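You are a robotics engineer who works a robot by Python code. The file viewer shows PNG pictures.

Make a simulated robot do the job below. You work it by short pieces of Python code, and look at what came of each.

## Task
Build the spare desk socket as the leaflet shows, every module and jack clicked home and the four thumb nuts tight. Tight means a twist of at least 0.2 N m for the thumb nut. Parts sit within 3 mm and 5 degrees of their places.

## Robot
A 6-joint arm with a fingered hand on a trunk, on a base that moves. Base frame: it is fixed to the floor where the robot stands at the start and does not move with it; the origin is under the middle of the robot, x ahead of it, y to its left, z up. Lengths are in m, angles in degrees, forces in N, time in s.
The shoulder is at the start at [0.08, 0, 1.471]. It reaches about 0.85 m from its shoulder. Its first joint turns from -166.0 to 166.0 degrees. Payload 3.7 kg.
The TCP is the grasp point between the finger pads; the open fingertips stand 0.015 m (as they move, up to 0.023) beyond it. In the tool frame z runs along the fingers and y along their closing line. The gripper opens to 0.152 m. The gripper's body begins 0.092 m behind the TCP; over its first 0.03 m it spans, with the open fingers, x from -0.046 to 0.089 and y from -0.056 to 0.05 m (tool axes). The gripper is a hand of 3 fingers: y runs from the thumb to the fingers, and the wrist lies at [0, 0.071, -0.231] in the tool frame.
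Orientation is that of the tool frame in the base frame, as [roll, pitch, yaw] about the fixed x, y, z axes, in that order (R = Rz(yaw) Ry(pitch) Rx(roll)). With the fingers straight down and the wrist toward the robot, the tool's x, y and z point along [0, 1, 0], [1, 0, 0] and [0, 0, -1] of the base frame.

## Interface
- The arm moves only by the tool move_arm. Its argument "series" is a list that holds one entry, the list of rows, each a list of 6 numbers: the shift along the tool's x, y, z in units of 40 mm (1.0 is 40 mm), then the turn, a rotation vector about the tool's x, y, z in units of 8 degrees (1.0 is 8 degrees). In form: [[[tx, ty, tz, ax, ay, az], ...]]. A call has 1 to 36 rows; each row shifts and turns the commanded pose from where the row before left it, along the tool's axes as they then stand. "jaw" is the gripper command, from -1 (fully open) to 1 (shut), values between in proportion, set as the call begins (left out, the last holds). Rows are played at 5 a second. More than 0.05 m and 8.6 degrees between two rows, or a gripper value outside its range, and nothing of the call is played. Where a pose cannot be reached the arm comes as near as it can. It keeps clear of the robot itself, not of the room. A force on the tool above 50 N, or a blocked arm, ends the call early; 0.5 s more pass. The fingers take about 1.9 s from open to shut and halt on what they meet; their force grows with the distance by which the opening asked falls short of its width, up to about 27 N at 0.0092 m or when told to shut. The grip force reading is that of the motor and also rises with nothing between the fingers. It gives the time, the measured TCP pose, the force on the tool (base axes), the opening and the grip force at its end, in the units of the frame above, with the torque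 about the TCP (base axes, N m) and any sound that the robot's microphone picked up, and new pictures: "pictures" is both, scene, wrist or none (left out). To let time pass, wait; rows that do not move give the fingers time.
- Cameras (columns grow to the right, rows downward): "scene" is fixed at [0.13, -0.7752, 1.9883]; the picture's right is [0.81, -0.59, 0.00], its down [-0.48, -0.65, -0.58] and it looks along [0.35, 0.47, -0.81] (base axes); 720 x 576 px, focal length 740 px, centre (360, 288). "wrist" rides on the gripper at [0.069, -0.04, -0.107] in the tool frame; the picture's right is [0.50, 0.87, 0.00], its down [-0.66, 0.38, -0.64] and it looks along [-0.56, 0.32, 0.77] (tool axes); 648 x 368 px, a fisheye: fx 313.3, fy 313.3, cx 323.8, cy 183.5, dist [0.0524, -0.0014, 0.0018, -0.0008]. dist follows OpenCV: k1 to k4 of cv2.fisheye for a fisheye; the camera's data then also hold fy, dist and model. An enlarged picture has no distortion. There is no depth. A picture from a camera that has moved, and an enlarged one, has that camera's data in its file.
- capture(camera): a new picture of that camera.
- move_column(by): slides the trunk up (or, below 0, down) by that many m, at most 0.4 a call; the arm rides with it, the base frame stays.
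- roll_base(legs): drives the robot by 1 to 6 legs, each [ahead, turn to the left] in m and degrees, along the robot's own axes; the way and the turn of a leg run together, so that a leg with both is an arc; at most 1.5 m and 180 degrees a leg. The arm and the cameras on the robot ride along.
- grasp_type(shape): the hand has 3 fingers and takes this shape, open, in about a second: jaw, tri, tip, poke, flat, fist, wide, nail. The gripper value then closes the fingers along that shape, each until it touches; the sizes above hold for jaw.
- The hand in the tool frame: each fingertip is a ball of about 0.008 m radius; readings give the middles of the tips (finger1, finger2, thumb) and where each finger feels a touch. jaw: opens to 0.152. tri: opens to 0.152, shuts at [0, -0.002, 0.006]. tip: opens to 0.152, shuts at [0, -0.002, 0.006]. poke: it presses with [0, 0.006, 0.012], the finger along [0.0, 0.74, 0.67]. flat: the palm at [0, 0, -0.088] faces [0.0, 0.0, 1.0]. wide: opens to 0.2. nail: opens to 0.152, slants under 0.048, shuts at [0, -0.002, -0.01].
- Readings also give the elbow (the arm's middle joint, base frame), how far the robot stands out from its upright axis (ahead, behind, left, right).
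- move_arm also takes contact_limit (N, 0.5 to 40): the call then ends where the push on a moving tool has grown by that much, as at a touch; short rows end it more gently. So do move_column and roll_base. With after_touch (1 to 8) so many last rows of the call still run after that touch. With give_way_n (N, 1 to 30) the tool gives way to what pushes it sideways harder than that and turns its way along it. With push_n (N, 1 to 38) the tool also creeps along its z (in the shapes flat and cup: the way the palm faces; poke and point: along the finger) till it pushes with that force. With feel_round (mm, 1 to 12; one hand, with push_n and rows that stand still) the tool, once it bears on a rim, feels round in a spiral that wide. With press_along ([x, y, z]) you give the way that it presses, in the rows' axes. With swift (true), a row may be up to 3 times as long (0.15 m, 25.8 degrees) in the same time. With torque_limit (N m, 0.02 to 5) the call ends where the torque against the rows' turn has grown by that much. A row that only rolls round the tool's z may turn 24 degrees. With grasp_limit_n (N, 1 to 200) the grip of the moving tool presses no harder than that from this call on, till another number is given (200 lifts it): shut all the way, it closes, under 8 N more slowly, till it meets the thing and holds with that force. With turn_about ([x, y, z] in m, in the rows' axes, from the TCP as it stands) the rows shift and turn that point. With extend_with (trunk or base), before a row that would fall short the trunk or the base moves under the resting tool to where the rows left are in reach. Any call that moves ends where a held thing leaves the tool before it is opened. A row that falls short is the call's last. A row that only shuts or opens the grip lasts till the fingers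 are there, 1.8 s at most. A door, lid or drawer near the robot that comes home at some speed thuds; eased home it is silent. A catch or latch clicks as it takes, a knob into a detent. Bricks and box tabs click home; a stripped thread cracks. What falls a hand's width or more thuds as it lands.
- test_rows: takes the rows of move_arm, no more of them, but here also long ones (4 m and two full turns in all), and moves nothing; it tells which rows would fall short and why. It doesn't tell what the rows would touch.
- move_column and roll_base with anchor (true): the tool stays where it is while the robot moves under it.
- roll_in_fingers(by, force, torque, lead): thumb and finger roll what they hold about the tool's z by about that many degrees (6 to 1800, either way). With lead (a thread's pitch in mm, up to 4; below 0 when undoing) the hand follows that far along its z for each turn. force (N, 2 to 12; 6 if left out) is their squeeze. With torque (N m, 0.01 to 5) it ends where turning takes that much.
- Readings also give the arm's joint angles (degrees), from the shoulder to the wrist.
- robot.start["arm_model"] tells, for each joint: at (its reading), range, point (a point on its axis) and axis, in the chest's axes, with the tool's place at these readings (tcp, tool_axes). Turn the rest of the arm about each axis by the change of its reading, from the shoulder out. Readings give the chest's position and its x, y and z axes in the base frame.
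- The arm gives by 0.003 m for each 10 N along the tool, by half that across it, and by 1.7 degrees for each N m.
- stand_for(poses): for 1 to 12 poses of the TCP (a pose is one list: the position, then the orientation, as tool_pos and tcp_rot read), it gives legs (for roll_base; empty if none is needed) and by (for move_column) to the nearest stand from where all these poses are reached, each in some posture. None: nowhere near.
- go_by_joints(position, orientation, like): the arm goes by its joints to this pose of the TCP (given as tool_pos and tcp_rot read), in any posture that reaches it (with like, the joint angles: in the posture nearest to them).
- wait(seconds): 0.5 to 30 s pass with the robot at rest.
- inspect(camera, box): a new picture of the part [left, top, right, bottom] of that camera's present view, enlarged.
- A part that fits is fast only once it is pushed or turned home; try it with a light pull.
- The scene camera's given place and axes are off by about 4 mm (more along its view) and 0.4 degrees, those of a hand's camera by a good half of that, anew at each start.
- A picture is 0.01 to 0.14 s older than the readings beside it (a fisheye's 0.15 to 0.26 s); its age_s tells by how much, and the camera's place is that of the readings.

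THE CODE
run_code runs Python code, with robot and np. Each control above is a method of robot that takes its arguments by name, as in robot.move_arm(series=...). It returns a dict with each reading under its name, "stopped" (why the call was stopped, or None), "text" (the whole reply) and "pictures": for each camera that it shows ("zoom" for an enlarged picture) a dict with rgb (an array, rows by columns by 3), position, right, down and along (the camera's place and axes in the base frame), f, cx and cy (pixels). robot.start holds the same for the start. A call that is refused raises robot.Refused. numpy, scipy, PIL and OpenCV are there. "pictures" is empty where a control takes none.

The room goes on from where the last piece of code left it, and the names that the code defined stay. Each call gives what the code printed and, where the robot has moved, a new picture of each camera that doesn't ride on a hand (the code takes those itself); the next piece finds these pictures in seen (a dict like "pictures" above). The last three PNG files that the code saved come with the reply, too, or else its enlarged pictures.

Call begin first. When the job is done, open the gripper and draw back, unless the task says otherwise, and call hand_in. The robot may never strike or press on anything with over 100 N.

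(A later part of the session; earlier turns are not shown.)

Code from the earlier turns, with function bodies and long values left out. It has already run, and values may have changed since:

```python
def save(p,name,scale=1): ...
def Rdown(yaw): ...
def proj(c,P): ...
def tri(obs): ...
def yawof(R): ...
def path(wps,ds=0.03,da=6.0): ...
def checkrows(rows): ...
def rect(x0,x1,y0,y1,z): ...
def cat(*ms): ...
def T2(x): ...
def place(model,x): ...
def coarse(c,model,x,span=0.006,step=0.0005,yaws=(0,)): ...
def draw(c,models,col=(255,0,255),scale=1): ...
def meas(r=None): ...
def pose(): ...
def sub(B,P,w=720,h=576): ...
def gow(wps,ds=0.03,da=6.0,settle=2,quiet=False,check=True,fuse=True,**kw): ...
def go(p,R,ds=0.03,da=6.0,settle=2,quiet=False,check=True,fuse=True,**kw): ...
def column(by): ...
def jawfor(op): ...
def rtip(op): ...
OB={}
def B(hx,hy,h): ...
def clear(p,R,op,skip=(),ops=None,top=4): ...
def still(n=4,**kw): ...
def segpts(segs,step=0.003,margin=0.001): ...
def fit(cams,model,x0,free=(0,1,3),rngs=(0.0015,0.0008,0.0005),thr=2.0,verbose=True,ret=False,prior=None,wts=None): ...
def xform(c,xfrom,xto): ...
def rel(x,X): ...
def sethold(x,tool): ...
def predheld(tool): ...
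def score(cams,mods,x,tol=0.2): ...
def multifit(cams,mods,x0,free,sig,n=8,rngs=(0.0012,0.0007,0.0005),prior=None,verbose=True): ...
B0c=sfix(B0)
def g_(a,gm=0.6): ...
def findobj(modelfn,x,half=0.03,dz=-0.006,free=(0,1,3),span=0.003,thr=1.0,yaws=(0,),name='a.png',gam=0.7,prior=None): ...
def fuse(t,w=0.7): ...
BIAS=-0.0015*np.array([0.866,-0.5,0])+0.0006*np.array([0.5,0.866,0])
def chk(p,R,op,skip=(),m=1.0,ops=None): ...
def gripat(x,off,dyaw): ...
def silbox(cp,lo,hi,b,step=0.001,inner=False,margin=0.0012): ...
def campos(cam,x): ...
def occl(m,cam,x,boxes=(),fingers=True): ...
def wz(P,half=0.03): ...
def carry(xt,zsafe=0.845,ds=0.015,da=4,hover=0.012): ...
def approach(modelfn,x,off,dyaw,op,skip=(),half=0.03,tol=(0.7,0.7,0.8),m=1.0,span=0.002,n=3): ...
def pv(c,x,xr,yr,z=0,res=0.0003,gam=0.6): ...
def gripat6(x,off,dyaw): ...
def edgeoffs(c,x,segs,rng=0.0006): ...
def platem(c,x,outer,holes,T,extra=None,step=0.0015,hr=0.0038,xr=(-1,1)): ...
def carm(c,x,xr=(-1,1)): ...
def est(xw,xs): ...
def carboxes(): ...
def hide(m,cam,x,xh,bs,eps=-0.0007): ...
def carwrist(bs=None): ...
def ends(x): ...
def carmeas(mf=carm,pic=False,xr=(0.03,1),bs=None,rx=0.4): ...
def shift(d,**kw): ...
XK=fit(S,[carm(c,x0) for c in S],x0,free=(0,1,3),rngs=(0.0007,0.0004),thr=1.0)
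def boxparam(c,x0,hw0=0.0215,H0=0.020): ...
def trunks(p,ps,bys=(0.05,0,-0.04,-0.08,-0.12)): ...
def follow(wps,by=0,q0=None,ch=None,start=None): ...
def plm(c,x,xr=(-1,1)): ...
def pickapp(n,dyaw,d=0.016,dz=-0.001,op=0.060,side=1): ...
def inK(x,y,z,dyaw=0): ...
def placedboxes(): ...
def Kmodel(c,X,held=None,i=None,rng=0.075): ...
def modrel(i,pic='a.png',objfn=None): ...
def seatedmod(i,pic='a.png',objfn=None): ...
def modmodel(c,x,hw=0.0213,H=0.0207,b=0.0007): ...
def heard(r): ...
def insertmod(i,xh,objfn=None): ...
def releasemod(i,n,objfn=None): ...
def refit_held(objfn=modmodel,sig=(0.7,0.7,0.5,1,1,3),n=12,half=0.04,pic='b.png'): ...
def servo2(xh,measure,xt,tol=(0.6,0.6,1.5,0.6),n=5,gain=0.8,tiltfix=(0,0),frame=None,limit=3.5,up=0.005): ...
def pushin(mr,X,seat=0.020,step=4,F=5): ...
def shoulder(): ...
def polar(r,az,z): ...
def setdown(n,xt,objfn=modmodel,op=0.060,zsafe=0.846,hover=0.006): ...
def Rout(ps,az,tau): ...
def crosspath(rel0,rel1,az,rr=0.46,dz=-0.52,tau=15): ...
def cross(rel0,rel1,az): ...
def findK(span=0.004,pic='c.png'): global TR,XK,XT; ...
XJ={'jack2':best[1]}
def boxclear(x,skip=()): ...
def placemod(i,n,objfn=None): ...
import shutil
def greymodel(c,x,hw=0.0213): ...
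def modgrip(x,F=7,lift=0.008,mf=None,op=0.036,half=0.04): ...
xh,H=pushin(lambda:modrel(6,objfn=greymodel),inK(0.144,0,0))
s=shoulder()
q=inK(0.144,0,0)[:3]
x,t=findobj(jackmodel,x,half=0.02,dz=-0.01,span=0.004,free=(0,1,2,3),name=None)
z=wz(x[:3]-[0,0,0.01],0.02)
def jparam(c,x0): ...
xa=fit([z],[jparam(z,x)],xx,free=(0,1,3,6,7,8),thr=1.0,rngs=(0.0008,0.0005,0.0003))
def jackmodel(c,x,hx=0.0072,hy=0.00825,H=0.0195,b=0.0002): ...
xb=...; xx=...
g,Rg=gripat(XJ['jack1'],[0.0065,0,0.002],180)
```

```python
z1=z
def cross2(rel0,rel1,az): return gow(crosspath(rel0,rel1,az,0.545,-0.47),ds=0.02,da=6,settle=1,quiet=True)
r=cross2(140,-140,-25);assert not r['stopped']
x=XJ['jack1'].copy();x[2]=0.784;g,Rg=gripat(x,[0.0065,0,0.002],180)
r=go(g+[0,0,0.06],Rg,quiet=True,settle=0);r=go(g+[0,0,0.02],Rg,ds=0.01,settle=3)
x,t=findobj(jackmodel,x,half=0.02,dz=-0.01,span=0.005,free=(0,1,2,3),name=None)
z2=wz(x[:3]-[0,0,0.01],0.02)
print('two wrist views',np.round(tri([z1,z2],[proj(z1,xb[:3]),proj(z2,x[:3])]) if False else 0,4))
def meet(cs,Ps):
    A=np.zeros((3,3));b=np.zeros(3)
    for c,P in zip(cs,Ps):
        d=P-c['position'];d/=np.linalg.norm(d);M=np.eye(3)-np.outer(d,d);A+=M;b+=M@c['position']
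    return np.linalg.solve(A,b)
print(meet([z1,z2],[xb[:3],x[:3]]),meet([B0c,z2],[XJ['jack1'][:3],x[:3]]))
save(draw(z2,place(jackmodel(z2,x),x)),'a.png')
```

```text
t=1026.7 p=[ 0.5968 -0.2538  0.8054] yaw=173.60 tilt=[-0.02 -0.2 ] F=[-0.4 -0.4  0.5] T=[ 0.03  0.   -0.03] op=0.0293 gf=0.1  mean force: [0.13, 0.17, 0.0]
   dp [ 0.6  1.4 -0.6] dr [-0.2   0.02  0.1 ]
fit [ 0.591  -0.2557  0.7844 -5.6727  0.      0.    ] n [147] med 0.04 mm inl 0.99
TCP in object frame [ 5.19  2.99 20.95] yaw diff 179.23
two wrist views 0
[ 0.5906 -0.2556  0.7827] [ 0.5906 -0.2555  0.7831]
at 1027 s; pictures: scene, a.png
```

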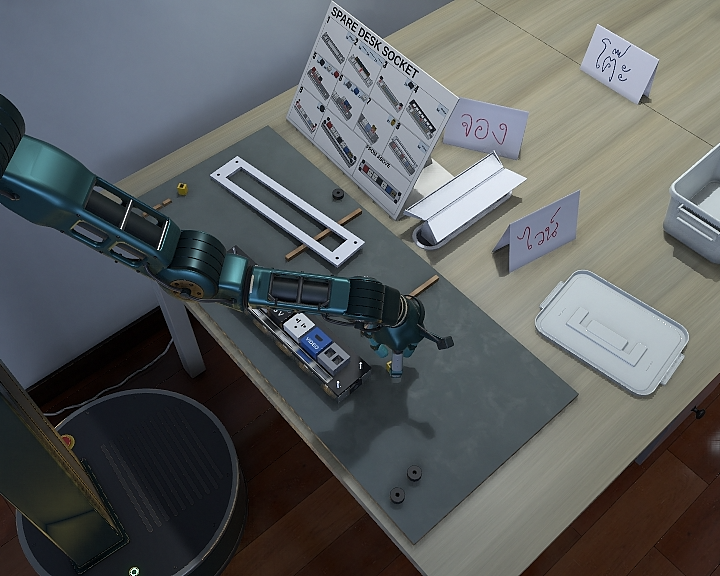

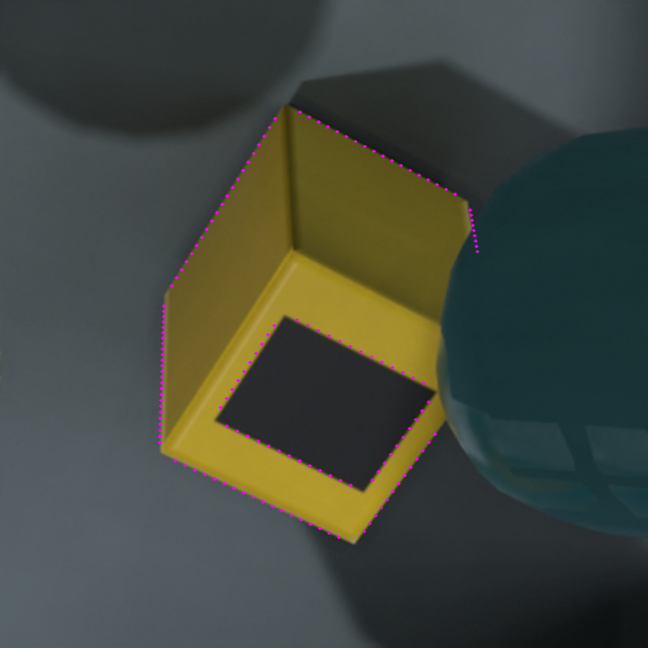

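```python
def jackmodel(c,x,hx=0.0073,hy=0.00835,H=0.0197,b=0.0002):
    cp=campos(c,x);m=silbox(cp,(-hx,-hy,-H),(hx,hy,0),b,step=0.0007,inner=False,margin=0.0012)
    m=cat(m,segpts(rect(-0.0055,0.0055,-0.00432,0.00432,0.0001),0.0007))
    return occl(m,c,x)
for zz,xx in ((z1,xb),(z2,x)):
    xx=xx.copy();ry=(xx[:3]-zz['position']);xx[:3]+=ry*(0.7828-xx[2])/ry[2];xx=fit([zz],jackmodel(zz,xx),xx,free=(0,1,2,3),thr=1.0,rngs=(0.0005,0.0003))
x=xx.copy();ry=(x[:3]-z2['position']);x[:3]+=ry*(0.7828-x[2])/ry[2];fuse(z2['tool'])
x,t=approach(jackmodel,x,[0.0065,0,0.0015],180,0.028,skip=('jack1',),half=0.02,tol=(0.8,0.6,0.8))
```

```text
fit [  0.59    -0.2569   0.7835 173.8662   0.       0.    ] n [138] med 0.05 mm inl 1.00
fit [ 0.5906 -0.2549  0.783  -5.7007  0.      0.    ] n [146] med 0.05 mm inl 1.00
clear [(21.8, 'tray', 'f2'), (36.4, 'grey', 'f2'), (55.8, 'blue', 'f2')]
fit [ 0.5909 -0.2561  0.7828 -5.7888  0.      0.    ] n [145] med 0.07 mm inl 0.99
TCP in object frame [ 5.23  0.78 19.48] yaw diff 179.87
t=1029.4 p=[ 0.5958 -0.2563  0.7839] yaw=174.20 tilt=[0.13 0.29] F=[-1.   0.3  0. ] T=[-0.02 -0.02 -0.04] op=0.0278 gf=0.1  mean force: [0.23, -0.11, 0.13]
   dp [-0.4 -0.6 -0.4] dr [ 0.29 -0.13 -0.01]
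fit [ 0.5903 -0.2557  0.7828 -6.0346  0.      0.    ] n [153] med 0.04 mm inl 0.91
TCP in object frame [ 5.44 -0.07  1.47] yaw diff 180.24
grip err [ 0.21 -1.07 -0.03]
t=1030.4 p=[ 0.5953 -0.2542  0.7835] yaw=174.10 tilt=[-0.22 -0.18] F=[-0.4  0.   0.1] T=[-0.03  0.02  0.01] op=0.0278 gf=0.1  mean force: [-0.27, 0.26, -0.11]
   dp [-0.3  1.  -0.8] dr [-0.18  0.22  0.13]
fit [ 0.5901 -0.2563  0.7828 -5.6876  0.      0.    ] n [148] med 0.04 mm inl 1.00
TCP in object frame [4.26 2.29 0.27] yaw diff 179.79
grip err [-0.97  1.29 -1.23]
t=1031.4 p=[ 0.596  -0.256   0.7856] yaw=174.10 tilt=[0.21 0.08] F=[-0.3 -0.1  0.8] T=[-0.01  0.01  0.01] op=0.0278 gf=0.0  mean force: [0.35, -0.2, 0.05]
   dp [ 0.6 -0.2  1.3] dr [ 0.08 -0.21 -0.21]
fit [ 0.5897 -0.2553  0.7828 -6.0644  0.      0.    ] n [149] med 0.04 mm inl 0.91
TCP in object frame [5.81 0.13 2.6 ] yaw diff 180.18
grip err [ 0.58 -0.87  1.1 ]
at 1031 s; pictures: scene, a.png
```

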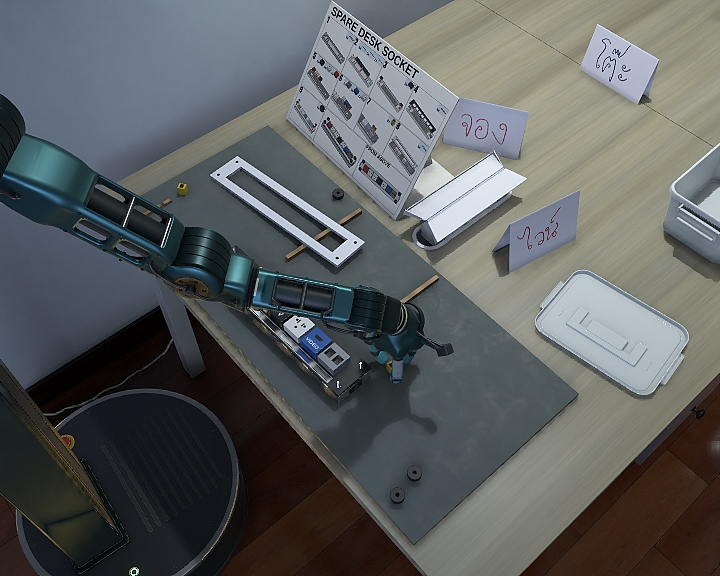

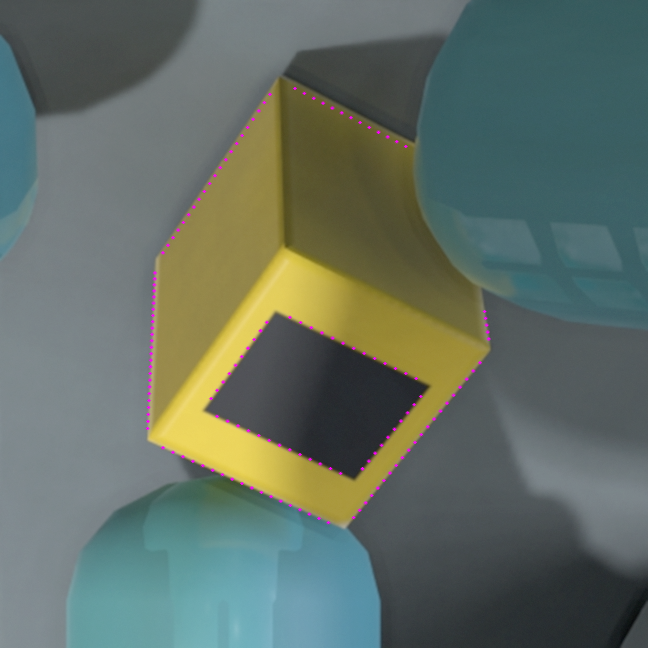

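```python
x=modgrip(x,F=5,mf=jackmodel,op=0.010,half=0.02)
```

```text
t=1033.6 p=[ 0.5959 -0.256   0.7854] yaw=174.00 tilt=[0.21 0.08] F=[-0.7 -0.6 -1.3] T=[ 0.   -0.02  0.02] op=0.0162 gf=5.3  mean force: [-0.05, 0.15, 0.0] | touch: [[0.0076, 0.0079, 0.0064], [-0.0075, 0.0084, 0.006], -]
   dp [ 0.4 -0.2  0. ] dr [-0.04 -0.14 -0.11]
[[0.0137, 0.0074, 0.0059], [-0.0153, 0.0071, 0.0056], [-0.0005, -0.0116, 0.0045]]
fit [ 0.591  -0.255   0.7835 -5.7322  0.      0.    ] n [100] med 0.04 mm inl 0.90
TCP in object frame [ 4.46 -0.41  1.71] yaw diff 179.79
t=1035.3 p=[ 0.5958 -0.2552  0.7929] yaw=174.00 tilt=[0.21 0.08] F=[-0.9  0.2  0.2] T=[0.01 0.   0.  ] op=0.0162 gf=5.3  mean force: [-0.14, 0.13, 0.04] | touch: [[0.0078, 0.0075, 0.0062], [-0.0084, 0.0086, 0.0061], -]
   dp [ 0.4  0.6 -0.3] dr [-0.04 -0.14 -0.06]
fit [ 0.5917 -0.255   0.7916 -5.626  -1.4032 -1.03  ] n [103] med 0.03 mm inl 0.94
TCP in object frame [ 4.42 -0.29  1.33] yaw diff 179.69
at 1035 s; pictures: scene, a.png
```

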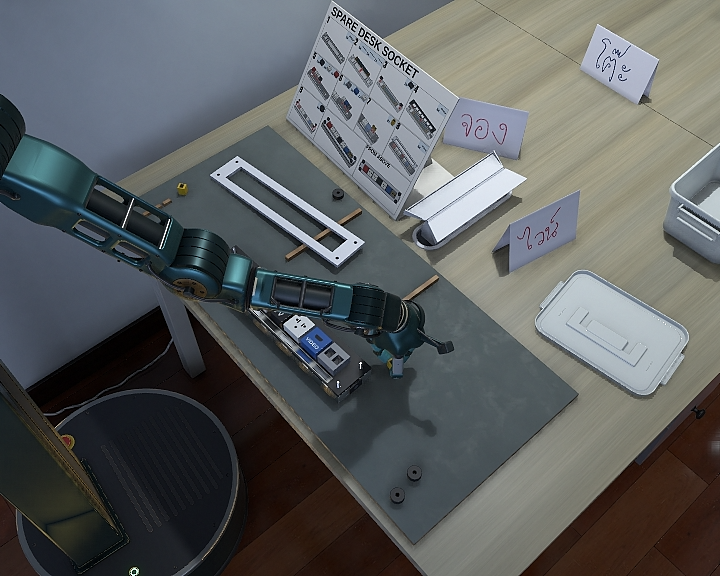

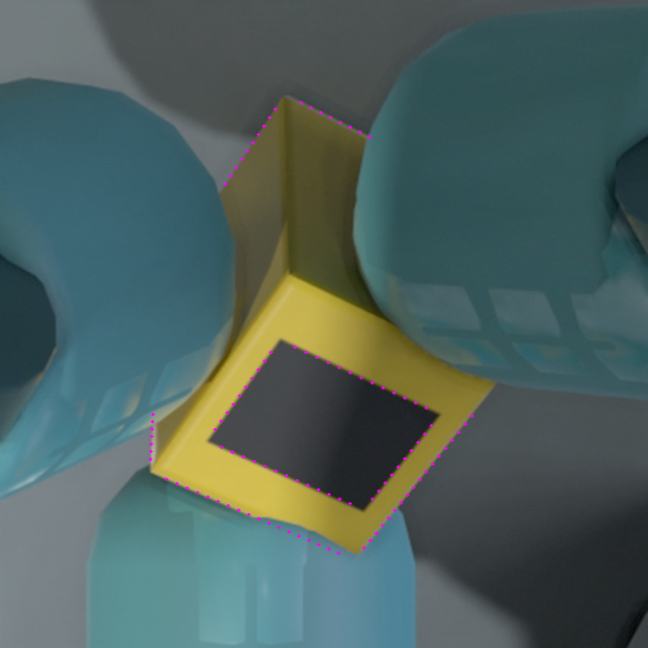

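```python
OB.pop('jack1')
def jackheld(c,x):
    cp=campos(c,x);sx,sy=np.sign(cp[0]),np.sign(cp[1])
    e=occl(segpts([((sx*0.0071,sy*0.00815,-0.002),(sx*0.0071,sy*0.00815,-0.018))],0.0007),c,x)
    return cat(jackmodel(c,x),e)
JB=[((-0.0073,-0.00835,-0.0225),(0.0073,0.00835,0))]
JPL=[]
XG=inK(0.144,0,0.020)
def jackrel(hx,pic='a.png'):
    xh=predheld(meas());c=wz(xh[:3]+[0,0,-0.02],0.038);xh=predheld(c['tool'])
    xh=fit([c],jackheld(c,xh),xh,free=(0,1,2,3,4,5),rngs=(0.0006,0.0004),thr=1.0,prior=(.5,.5,.15,.7,.7,.7),verbose=False);sethold(xh,c['tool'])
    m=greymodel(c,XG);m=occl(m,c,XG,[((-0.0695,-0.0215,-0.02),(-0.0265,0.0215,0))]+[((j-0.008,-0.009,-0.001),(j+0.008,0.009,0.0115)) for j in JPL])
    mk=Kmodel(c,XK,None,6,0.06);m=cat(m,(mk[0]-[0.144,0,0.020],mk[1]))
    m=hide(m,c,XG,xh,JB,eps=-0.0008)
    x=coarse(c,m,XG,0.004,0.0003)
    x=multifit([c],[m],x,(0,1,2,3,4,5),(.4,.4,.6,.15,.1,.1),n=3,rngs=(0.0009,0.0006,0.0004),prior=(2,2,0.7,.3,.15,.15))
    if pic: save(draw(dict(c,rgb=g_(c['rgb'],0.7)),[place(jackheld(c,xh),xh),place(m,x)]),pic,1.3)
    c2=xform(c,x,XG);xh=predheld(c2['tool']);Xw=inK(0.144+hx,0,0.020);p,R=rel(xh,Xw)
    foot=T2(Xw)[1].T@(xh[:3]+T2(xh)[1]@[0,0,-0.0225]-Xw[:3])
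    print('jack in hole frame',np.round(p*1000,2),'foot',np.round(foot*1000,2),'yaw %.2f'%((xh[3]-Xw[3]+90)%180-90),'tilt',np.round(xh[4:],2))
    return xh
r=shift([0,0,65],ds=0.008,settle=0)
r=cross2(-140,125,-25);assert not r['stopped']
r=carry(inK(0.1335,0,0.045),zsafe=0.862,hover=0.006);print(r['joint angles'])
xh=jackrel(-0.0105)
```

```text
t=1055.9 p=[ 0.5019 -0.1869  0.8466] yaw=97.00 tilt=[ 0.21 -0.07] F=[-0.4 -0.5  0.2] T=[-0.02  0.02 -0.01] op=0.0162 gf=5.3  mean force: [0.07, 0.15, -0.17] | touch: [[0.0075, 0.0076, 0.0064], [-0.0075, 0.0085, 0.0061], -]
   dp [-0.9 -0.2 -0.1] dr [-0.07 -0.21  0.  ]
[31.1, 17.8, 0.0, 92.3, -30.5, -83.5, -132.0]
fit [  0.5024  -0.1938   0.8152 -82.9143   0.2155  -0.266 ] n [280] med 0.05 mm inl 0.97
jack in hole frame [ 0.04  1.42 29.83] foot [0.37 0.78 7.34] yaw 0.67 tilt [-1.64 -0.81]
at 1056 s; pictures: scene, a.png
```

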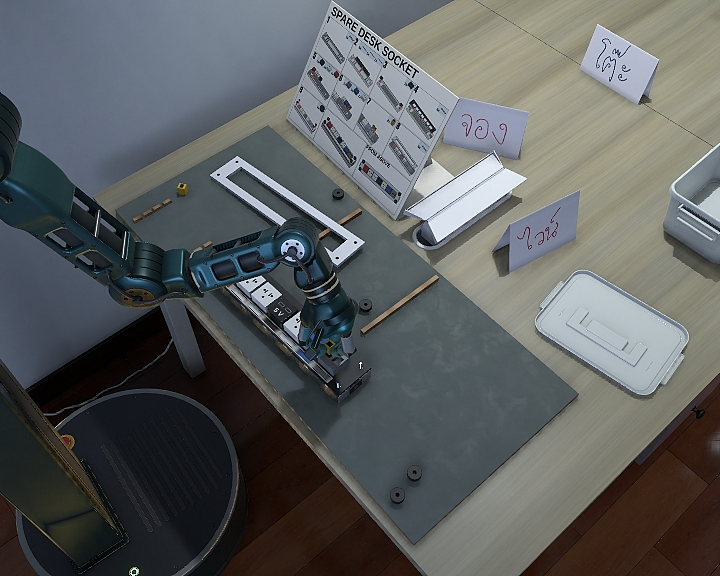

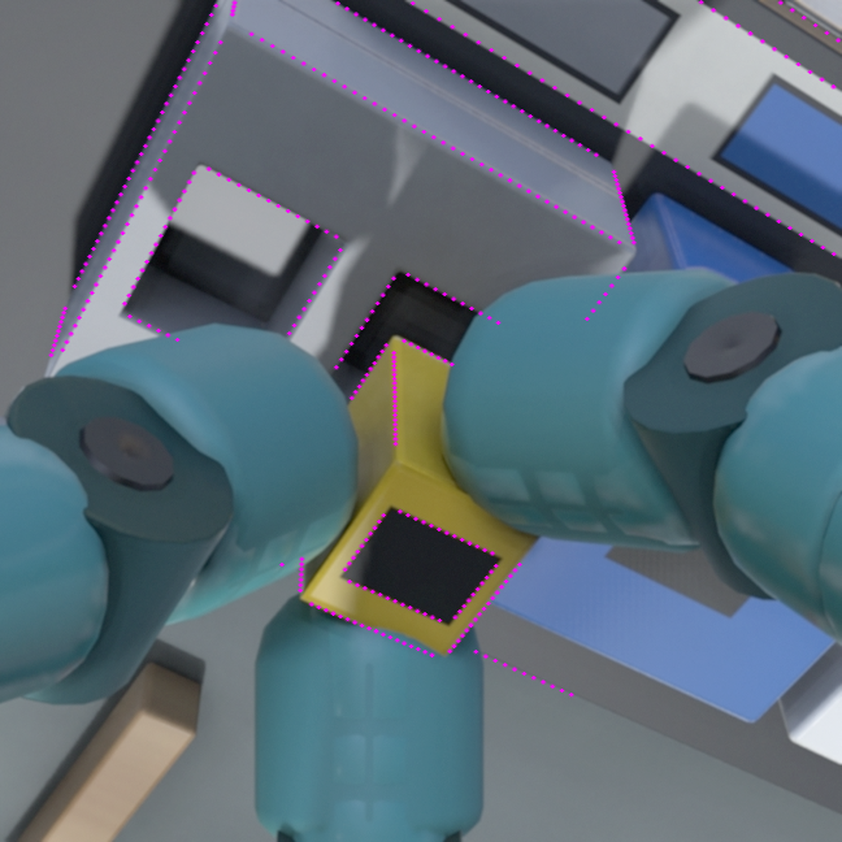

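```python
def footpose(xh):
    x=xh.copy();o,R=T2(x);f=o+R@[0,0,-0.02];x[:2]=f[:2];return x
xh,ok=servo2(xh,lambda:footpose(jackrel(-0.0105)),inK(0.1335,0,0.0445),tol=(0.45,0.45,1.2,0.8),tiltfix=(0.7,0.7),frame=XK,limit=2.5,up=0.004)
```

```text
fit [  0.5031  -0.1933   0.8146 -82.7296   0.1235  -0.2999] n [263] med 0.06 mm inl 0.96
jack in hole frame [-0.04 -0.33 24.53] foot [ 0.02 -0.74  2.03] yaw 0.23 tilt [-1.04 -0.13]
fit [  0.503   -0.1933   0.8146 -82.7589   0.0089  -0.2951] n [261] med 0.06 mm inl 0.96
jack in hole frame [ 0.17 -0.36 24.46] foot [ 0.22 -0.77  1.96] yaw 0.37 tilt [-1.04 -0.13]
fit [  0.5036  -0.1934   0.8148 -82.8335   0.1482  -0.3121] n [250] med 0.05 mm inl 0.97
jack in hole frame [ 0.05  0.91 23.99] foot [0.12 0.42 1.49] yaw 0.44 tilt [-1.26 -0.18]
fit [  0.503   -0.1932   0.8146 -82.8358   0.1265  -0.2923] n [268] med 0.05 mm inl 0.96
jack in hole frame [-0.52  0.82 24.63] foot [-0.35  0.43  2.13] yaw 0.19 tilt [-0.98 -0.41]
fit [  0.5033  -0.194    0.8137 -82.7979  -0.1174  -0.2652] n [253] med 0.05 mm inl 0.97
jack in hole frame [ 0.57  0.17 24.6 ] foot [ 0.76 -0.14  2.11] yaw 0.15 tilt [-0.8  -0.48]
servo err [ 0.74 -0.11  0.1   0.15]
at 1075 s; pictures: scene, a.png
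```

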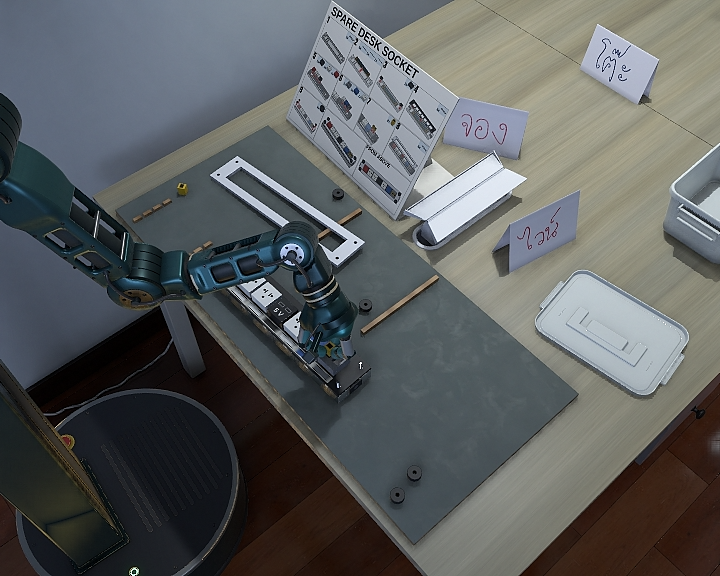

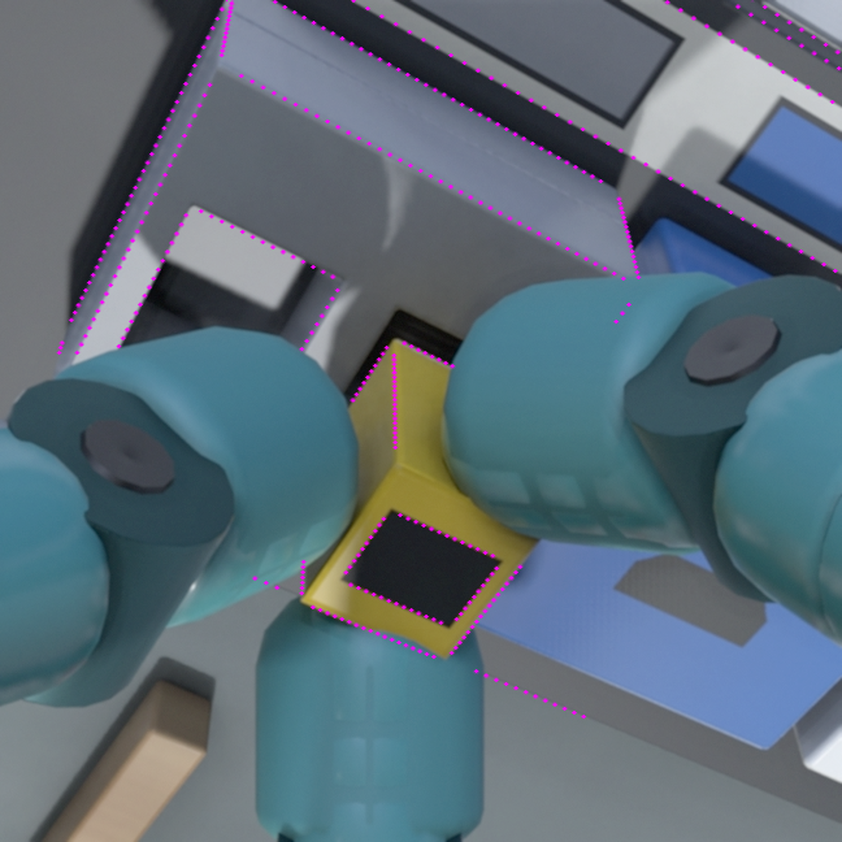

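```python
r=shift([-0.4,0,-5],ds=0.0008,contact_limit=2,quiet=False);xh=jackrel(-0.0105);shutil.copy('a.png','b.png')
e=rel(footpose(xh),inK(0.1335,0,0.020))[0]*1000
if not r['stopped'] and np.abs(e[:2]).max()<1:
    r=shift([-0.3*e[0],-0.3*e[1],-(e[2]-15.5)],ds=0.0008,contact_limit=2.5,quiet=False);xh=jackrel(-0.0105)
```

```text
t=1079.3 p=[ 0.5018 -0.186   0.8361] yaw=96.11 tilt=[1.25 0.54] F=[ 0.  -0.3 -0.4] T=[-0.02 -0.01 -0.04] op=0.0162 gf=5.1  mean force: [-0.21, -0.17, -0.02] | touch: [[0.0085, 0.0085, 0.0058], [-0.0077, 0.0079, 0.006], -]
   dp [ 0.7  0.6 -0.4] dr [-0.12 -0.05  0.13]
fit [  0.5018  -0.1935   0.8146 -82.7843  -0.0449  -0.2279] n [246] med 0.05 mm inl 0.99
jack in hole frame [-0.74  0.48 20.22] foot [-0.54  0.14 -2.28] yaw 0.16 tilt [-0.88 -0.51]
t=1083.1 p=[ 0.5005 -0.1854  0.8318] yaw=96.11 tilt=[1.25 0.54] F=[0.6 0.4 0. ] T=[ 0.    0.01 -0.04] op=0.0162 gf=5.0  mean force: [0.05, -0.33, -0.12] | touch: [[0.0081, 0.0076, 0.0062], [-0.0082, 0.0081, 0.0066], -]
   dp [-0.5  1.3 -0. ] dr [-0.12 -0.05  0.13]
fit [  0.5031  -0.192    0.8155 -82.6848   0.2081  -0.1945] n [254] med 0.04 mm inl 0.98
jack in hole frame [-0.9  -0.03 14.5 ] foot [-0.5  -0.34 -8.  ] yaw 0.21 tilt [-0.79 -1.  ]
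at 1083 s; pictures: scene, b.png, a.png
```

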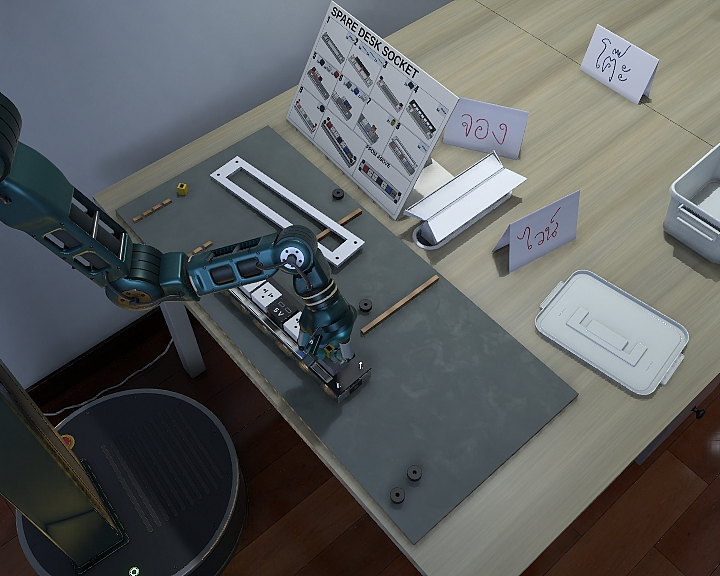

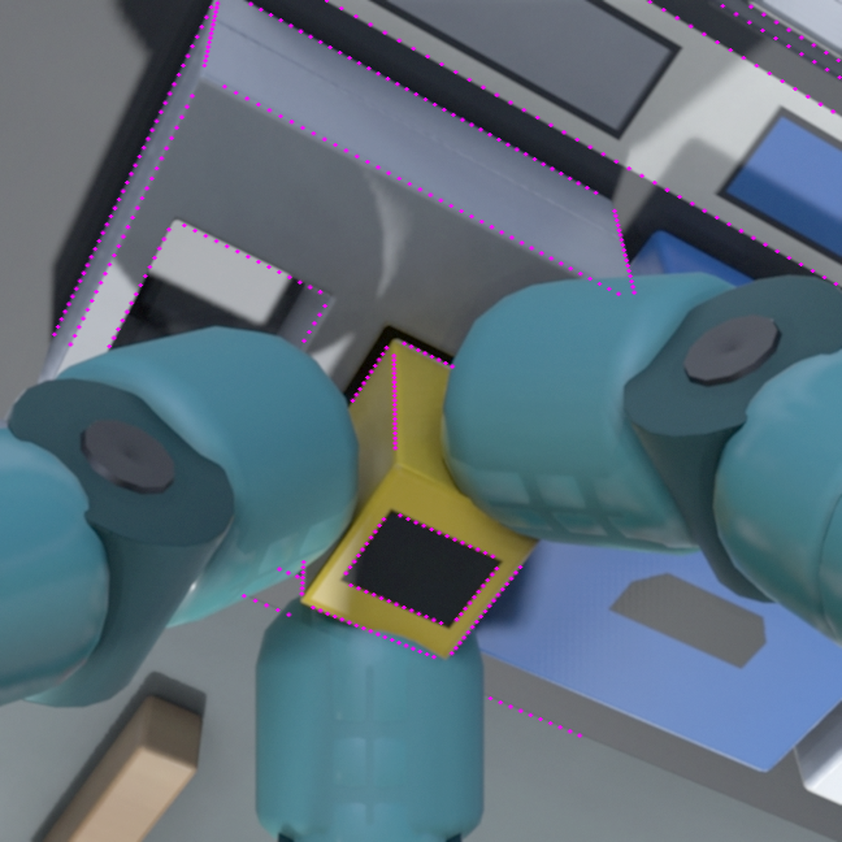

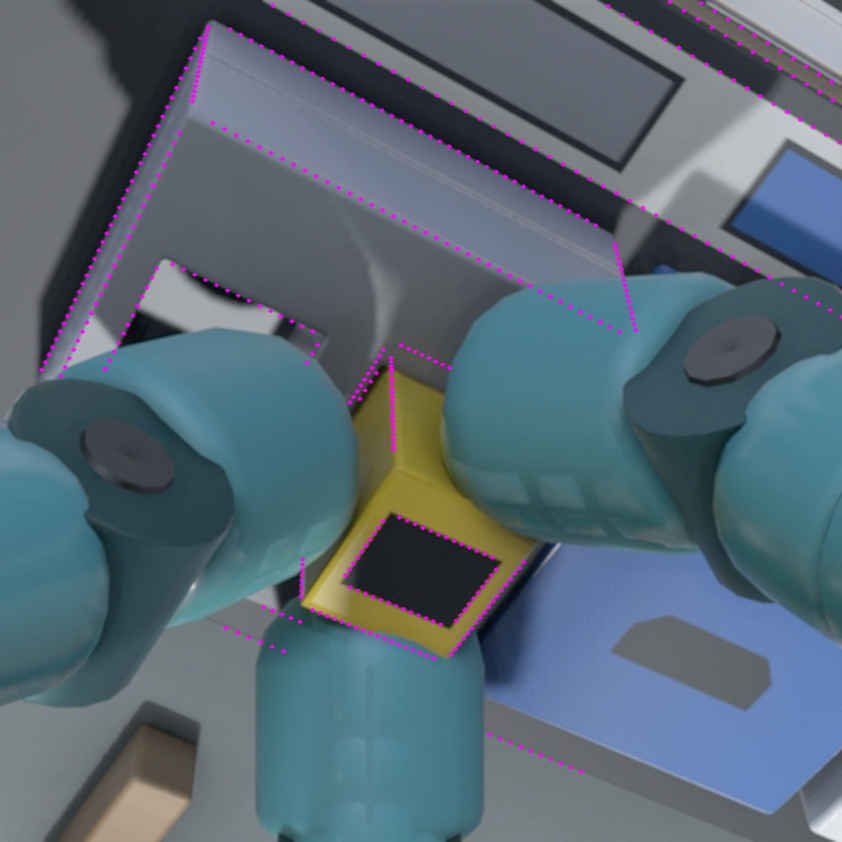

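```python
r=still(5,jaw=jawfor(0.030));print(heard(r))
r=shift([0,0,18],ds=0.003,contact_limit=2.5,quiet=False,settle=2);assert not r['stopped']
def greycam(half=0.04):
    c=wz(XG[:3]+[0,0,0.002],half)
    m=greymodel(c,XG);m=occl(m,c,XG,[((-0.0695,-0.0215,-0.02),(-0.0265,0.0215,0))]+[((j-0.008,-0.009,-0.001),(j+0.008,0.009,0.0125)) for j in JPL])
    mk=Kmodel(c,XK,None,6,0.06);m=cat(m,(mk[0]-[0.144,0,0.020],mk[1]))
    x=coarse(c,m,XG,0.004,0.0003)
    x=multifit([c],[m],x,(0,1,2,3,4,5),(.4,.4,.6,.15,.1,.1),n=3,rngs=(0.0009,0.0006,0.0004),prior=(2,2,0.7,.3,.15,.15))
    return xform(c,x,XG)
def jacktop(hx,pic='a.png'):
    c=greycam();best=None
    for h in (0.009,0.010,0.011,0.012,0.013,0.014):
        x=inK(0.144+hx,0,0.020+h);m=jackmodel(c,x);k=m[0][:,2]>-0.006;m=(m[0][k],m[1][k])
        x=fit([c],m,x,free=(0,1,2,3),rngs=(0.0005,0.0003),thr=1.0,prior=(0.15,0.15,5,1),verbose=False);s=score([c],[m],x)
        if best is None or s>best[0]: best=(s,x,m)
    print('jack top',np.round(rel(best[1],inK(0.144+hx,0,0.020))[0]*1000,2))
    if pic: save(draw(dict(c,rgb=g_(c['rgb'],0.7)),[place(best[2],best[1])]),pic,1.3)
    return best[1],c['tool']
JPL.append(-0.0105)
xj,t=jacktop(-0.0105)
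```

```text
t=1086.9 p=[ 0.5005 -0.1853  0.8319] yaw=96.11 tilt=[1.25 0.54] F=[-0.3  0.6  0.2] T=[-0.01  0.02  0.02] op=0.0302 gf=0.0  mean force: [0.04, -0.21, -0.19]
   dp [-0.5  1.4  0.1] dr [-0.12 -0.05  0.13]
[]
t=1088.7 p=[ 0.5018 -0.1871  0.848 ] yaw=96.11 tilt=[1.25 0.54] F=[-0.9 -1.  -0.3] T=[ 0.02 -0.01 -0.03] op=0.0302 gf=0.0  mean force: [-0.05, 0.25, -0.02]
   dp [ 0.8 -0.4 -1.8] dr [-0.12 -0.05  0.13]
fit [  0.5023  -0.1933   0.8145 -82.5489   0.2677  -0.0149] n [324] med 0.06 mm inl 0.92
jack top [-0.07 -0.   11.41]
at 1089 s; pictures: scene, a.png
```

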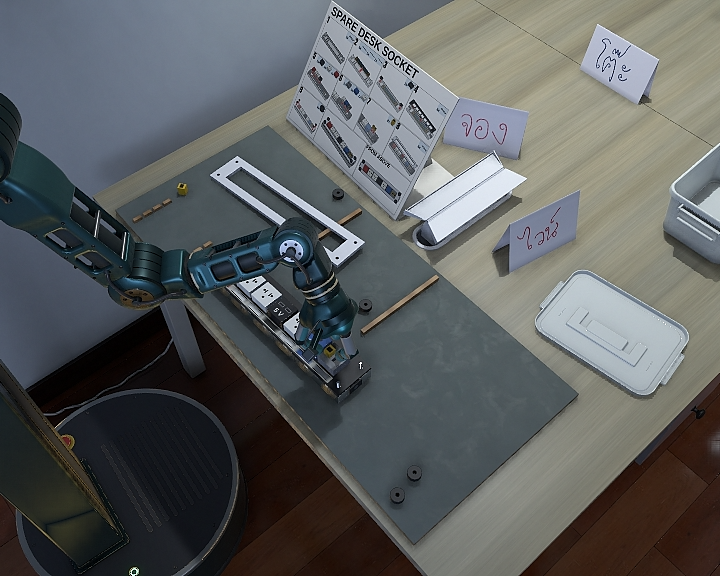

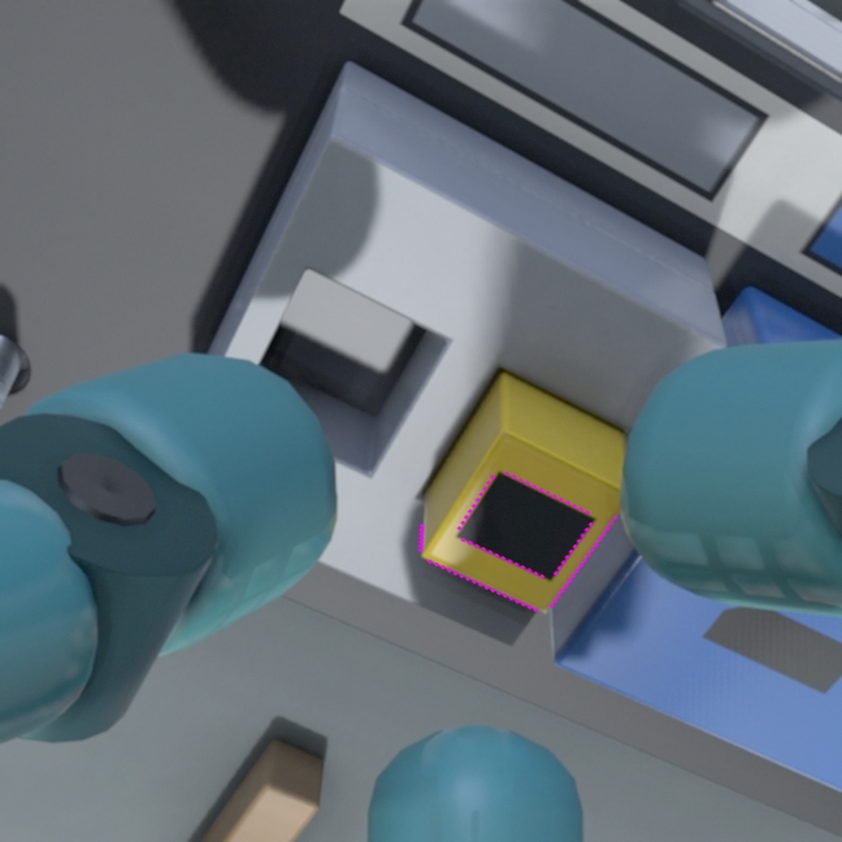

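```python
def pressjack(xj,t,fin=(0,-1),F=7):
    fuse(t,1.0);R=Rdown(yawof(pose()[1]));rr=rtip(0.030)-0.001
    g=xj[:3]-R@np.array([fin[0]*rr,fin[1]*rr,0.016])+R@BIAS*0.5
    p,_=pose();r=gow([(np.r_[p[:2],g[2]+0.005],R),(g+[0,0,0.005],R)],ds=0.004,settle=1,contact_limit=2.5,fuse=False,quiet=True);assert not r['stopped']
    r=go(g-[0,0,0.006],R,ds=0.0008,settle=1,contact_limit=F,fuse=False);H=heard(r)
    r=still(6,push_n=F);H+=heard(r)
    r=shift([0,0,10],ds=0.003,settle=1);return H,g
H,g=pressjack(xj,t);print(H)
r=shift([22,0,4],ds=0.006,settle=3)
xj,t=jacktop(-0.0105)
```

```text
t=1094.3 p=[ 0.4991 -0.1602  0.8404] yaw=96.00 tilt=[ 0.37 -0.66] F=[-0.2  0.1  1.9] T=[-0.05 -0.02 -0.02] op=0.0304 gf=0.1 STOP:stopped in row 15: the force on the tool changed by as much as was asked; the commanded pose now lies on the row's line, as far along as the tool got touch: [-, -, [0.0021, -0.0258, 0.0156]] | heard: snap | stopped in row 15: the force on the tool changed by as much as was asked; the commanded pose now lies on the row's line, as far along as the tool got
   (resync) dp [-1.5 -0.7  4.7]
t=1095.7 p=[ 0.4988 -0.1599  0.8401] yaw=95.99 tilt=[ 0.5  -0.95] F=[-0.8 -0.3  7.4] T=[-0.16  0.03 -0.03] op=0.0308 gf=0.1  mean force: [-1.38, 0.41, 5.68] | touch: [-, -, [0.0021, -0.0241, 0.0154]]
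   (resync) dp [-0.3  0.3 -0.3]
['heard: snap']
fit [  0.5036  -0.1931   0.8154 -82.6641   0.2577  -0.2052] n [310] med 0.05 mm inl 0.93
jack top [ 0.03  0.07 11.25]
at 1098 s; pictures: scene, a.png
```

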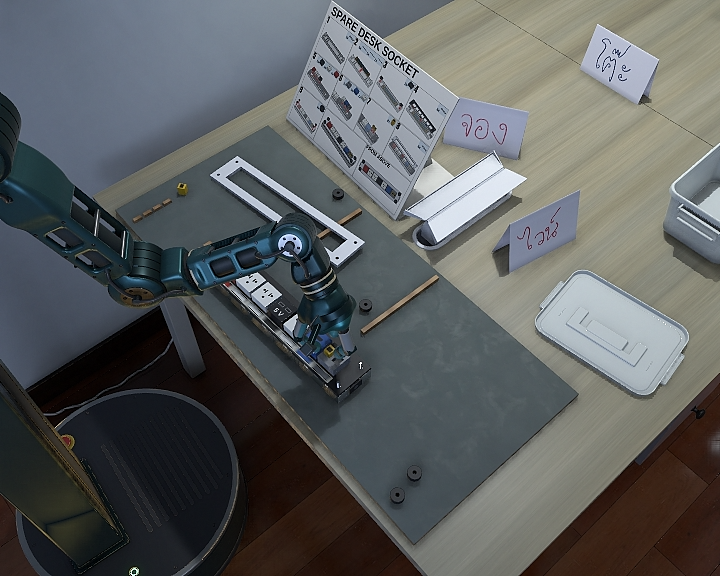

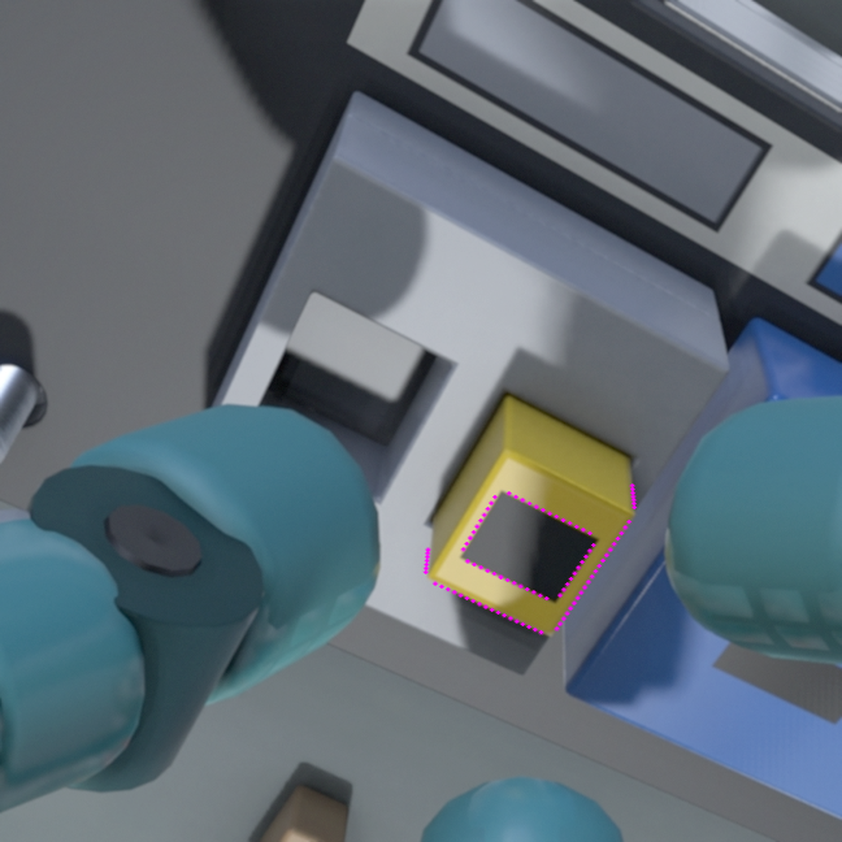

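```python
OB['jack1']=(inK(0.1335,0,0.0313)[:4],B(0.0073,0.0084,0.012))
XJ['jack2'][3]=222.5;XJ['jack2'][2]=0.7828
r=shift([0,0,15],ds=0.008,settle=0)
x=XJ['jack2'].copy();g,Rg=gripat(x,[0.0065,0,0.0015],-60);chk(g,Rg,0.028,skip=('jack2',),m=5)
r=gow([(np.array([0.58,0.08,0.87]),Rdown(130)),(g+[0,0,0.075],Rg),(g+[0,0,0.024],Rg)],ds=0.02,da=5,settle=3,jaw=jawfor(0.028),quiet=True)
x,t=findobj(jackmodel,x,half=0.022,dz=-0.01,span=0.007,free=(0,1,3),name='b.png');fuse(t)
```

```text
clear [(4.7, 'comb1', 'f1'), (44.0, 'plate', 'th'), (133.0, 'comb2', 'f1')]
Traceback (most recent call last):
  File "code191", line 4, in <module>
    x=XJ['jack2'].copy();g,Rg=gripat(x,[0.0065,0,0.0015],-60);chk(g,Rg,0.028,skip=('jack2',),m=5)
                                                              ~~~^^^^^^^^^^^^^^^^^^^^^^^^^^^^^^^^
  File "code83", line 7, in chk
    assert c[0][0]>m,'too close'
           ^^^^^^^^^
AssertionError: too close
at 1099 s; pictures: scene
```

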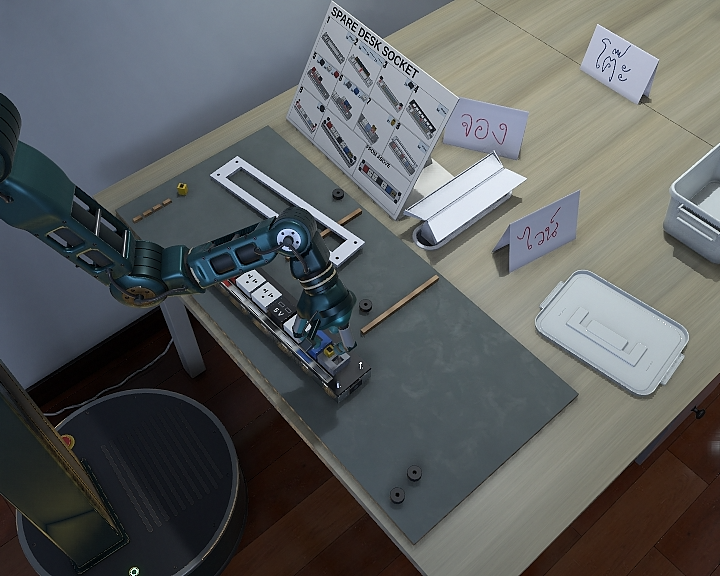

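```python
r=gow([(np.array([0.58,0.08,0.87]),Rdown(130)),(g+[0,0,0.075],Rg),(g+[0,0,0.024],Rg)],ds=0.02,da=5,settle=3,jaw=jawfor(0.028),quiet=True)
x,t=findobj(jackmodel,x,half=0.022,dz=-0.01,span=0.007,free=(0,1,3),name='b.png');fuse(t)
```

```text
fit [  0.4944   0.3784   0.7828 221.9179   0.       0.    ] n [157] med 0.06 mm inl 1.00
TCP in object frame [ 4.36 -0.37 25.64] yaw diff 300.56
at 1106 s; pictures: scene, b.png
```

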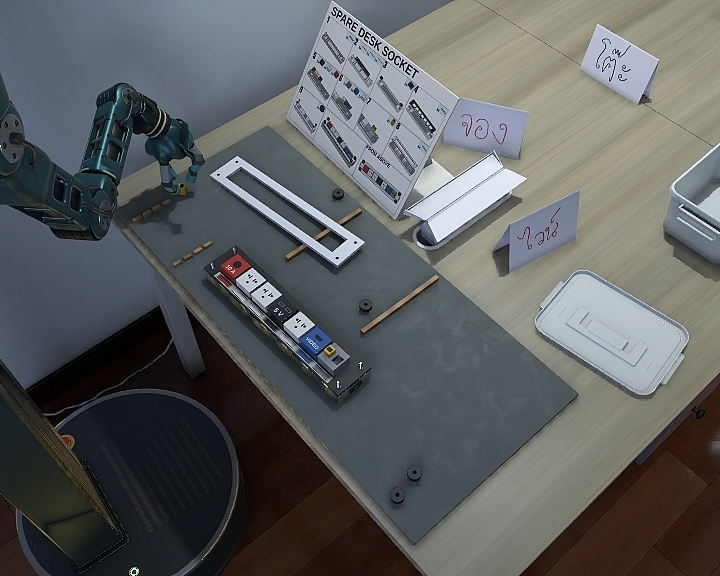

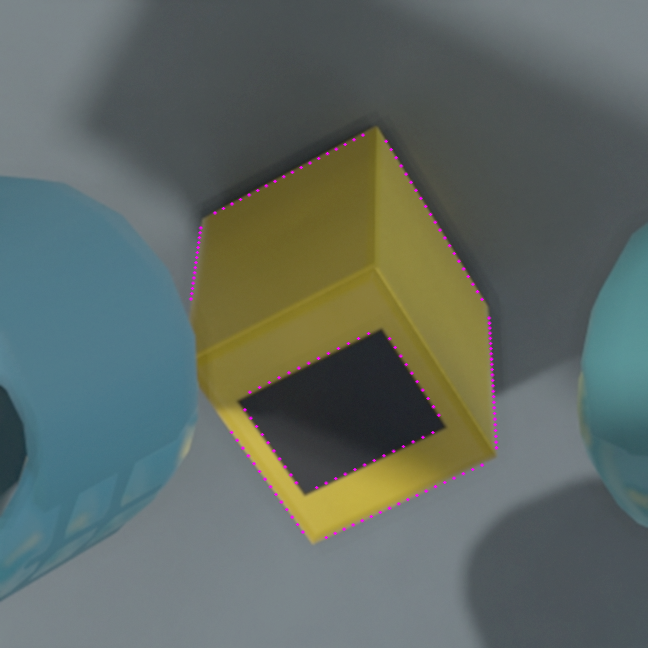

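```python
x,t=approach(jackmodel,x,[0.0068,0.0005,0.002],-60,0.028,skip=('jack2',),half=0.02,tol=(0.9,0.7,0.5))
x=modgrip(x,F=5,mf=jackmodel,op=0.010,half=0.02)
```

```text
clear [(4.3, 'comb1', 'f1'), (45.5, 'plate', 'th'), (132.8, 'comb2', 'f1')]
fit [  0.4951   0.3792   0.7828 222.0003   0.       0.    ] n [135] med 0.07 mm inl 0.99
TCP in object frame [ 6.84 -1.   20.68] yaw diff 300.02
t=1109.1 p=[0.4883 0.3767 0.7845] yaw=162.00 tilt=[ 0.1  -0.03] F=[-0.5  0.5  0.7] T=[0.03 0.04 0.01] op=0.0263 gf=0.1  mean force: [-0.44, -0.45, -0.08]
   dp [-1.2  1.1 -0.3] dr [-0.03 -0.1  -0.  ]
fit [  0.4946   0.379    0.7828 222.1183   0.       0.    ] n [141] med 0.04 mm inl 0.97
TCP in object frame [ 6.59 -2.14  1.42] yaw diff 299.87
grip err [ 0.02 -1.04 -0.58]
t=1110.1 p=[0.4888 0.3742 0.786 ] yaw=162.00 tilt=[ 0.06 -0.13] F=[-0.2 -0.1  0.8] T=[-0.01  0.04  0.01] op=0.0263 gf=0.1  mean force: [-0.02, 0.17, 0.17]
   dp [-0.1 -1.2  1.2] dr [-0.13 -0.06 -0.12]
fit [  0.4948   0.3794   0.7828 222.1717   0.       0.    ] n [141] med 0.03 mm inl 0.93
TCP in object frame [ 7.66 -0.81  2.73] yaw diff 299.82
grip err [1.09 0.29 0.73]
t=1111.1 p=[0.4895 0.3764 0.7852] yaw=162.50 tilt=[-0.29  0.09] F=[-0.2  0.3  0.5] T=[ 0.   -0.01  0.01] op=0.0263 gf=0.1  mean force: [0.16, -0.02, -0.03]
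   dp [0.3 0.6 0.4] dr [0.09 0.29 0.33]
fit [  0.4941   0.3797   0.7828 222.2251   0.       0.    ] n [144] med 0.03 mm inl 0.92
TCP in object frame [ 6.24 -0.54  2.14] yaw diff 300.29
grip err [-0.33  0.55  0.14]
t=1113.1 p=[0.4897 0.3762 0.7849] yaw=162.50 tilt=[-0.29  0.09] F=[ 0.1 -0.6 -0.3] T=[ 0.02 -0.01  0.  ] op=0.0161 gf=4.9  mean force: [-0.05, 0.03, 0.01] | touch: [[0.0038, 0.0004, 0.0037], [-0.0117, 0.0041, 0.0061], [-0.0023, -0.0102, 0.0055]]
   dp [ 0.6  0.3 -0. ] dr [-0.   -0.01 -0.01]
[[0.0078, 0.0047, 0.0029], [-0.0153, 0.0088, 0.0061], [0.0003, -0.0149, 0.0059]]
fit [  0.4921   0.3799   0.783  221.4568   0.       0.    ] n [91] med 0.04 mm inl 0.89
TCP in object frame [4.99 1.26 1.61] yaw diff 301.05
t=1114.6 p=[0.4901 0.3754 0.7921] yaw=162.50 tilt=[-0.29  0.09] F=[-0.1 -0.3  1. ] T=[-0.02  0.02  0.  ] op=0.0161 gf=4.5  mean force: [-0.11, -0.12, -0.17] | touch: [[0.0028, 0.0008, 0.0043], [-0.0119, 0.0035, 0.0059], [-0.0033, -0.0103, 0.0058]]
   dp [ 0.9 -0.3 -0.5] dr [-0.   -0.01 -0.01]
fit [   0.4935    0.3797    0.7914 -138.6949    0.7678   -2.2024] n [98] med 0.04 mm inl 0.93
TCP in object frame [4.97 1.04 1.1 ] yaw diff 301.19
at 1115 s; pictures: scene, a.png
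```

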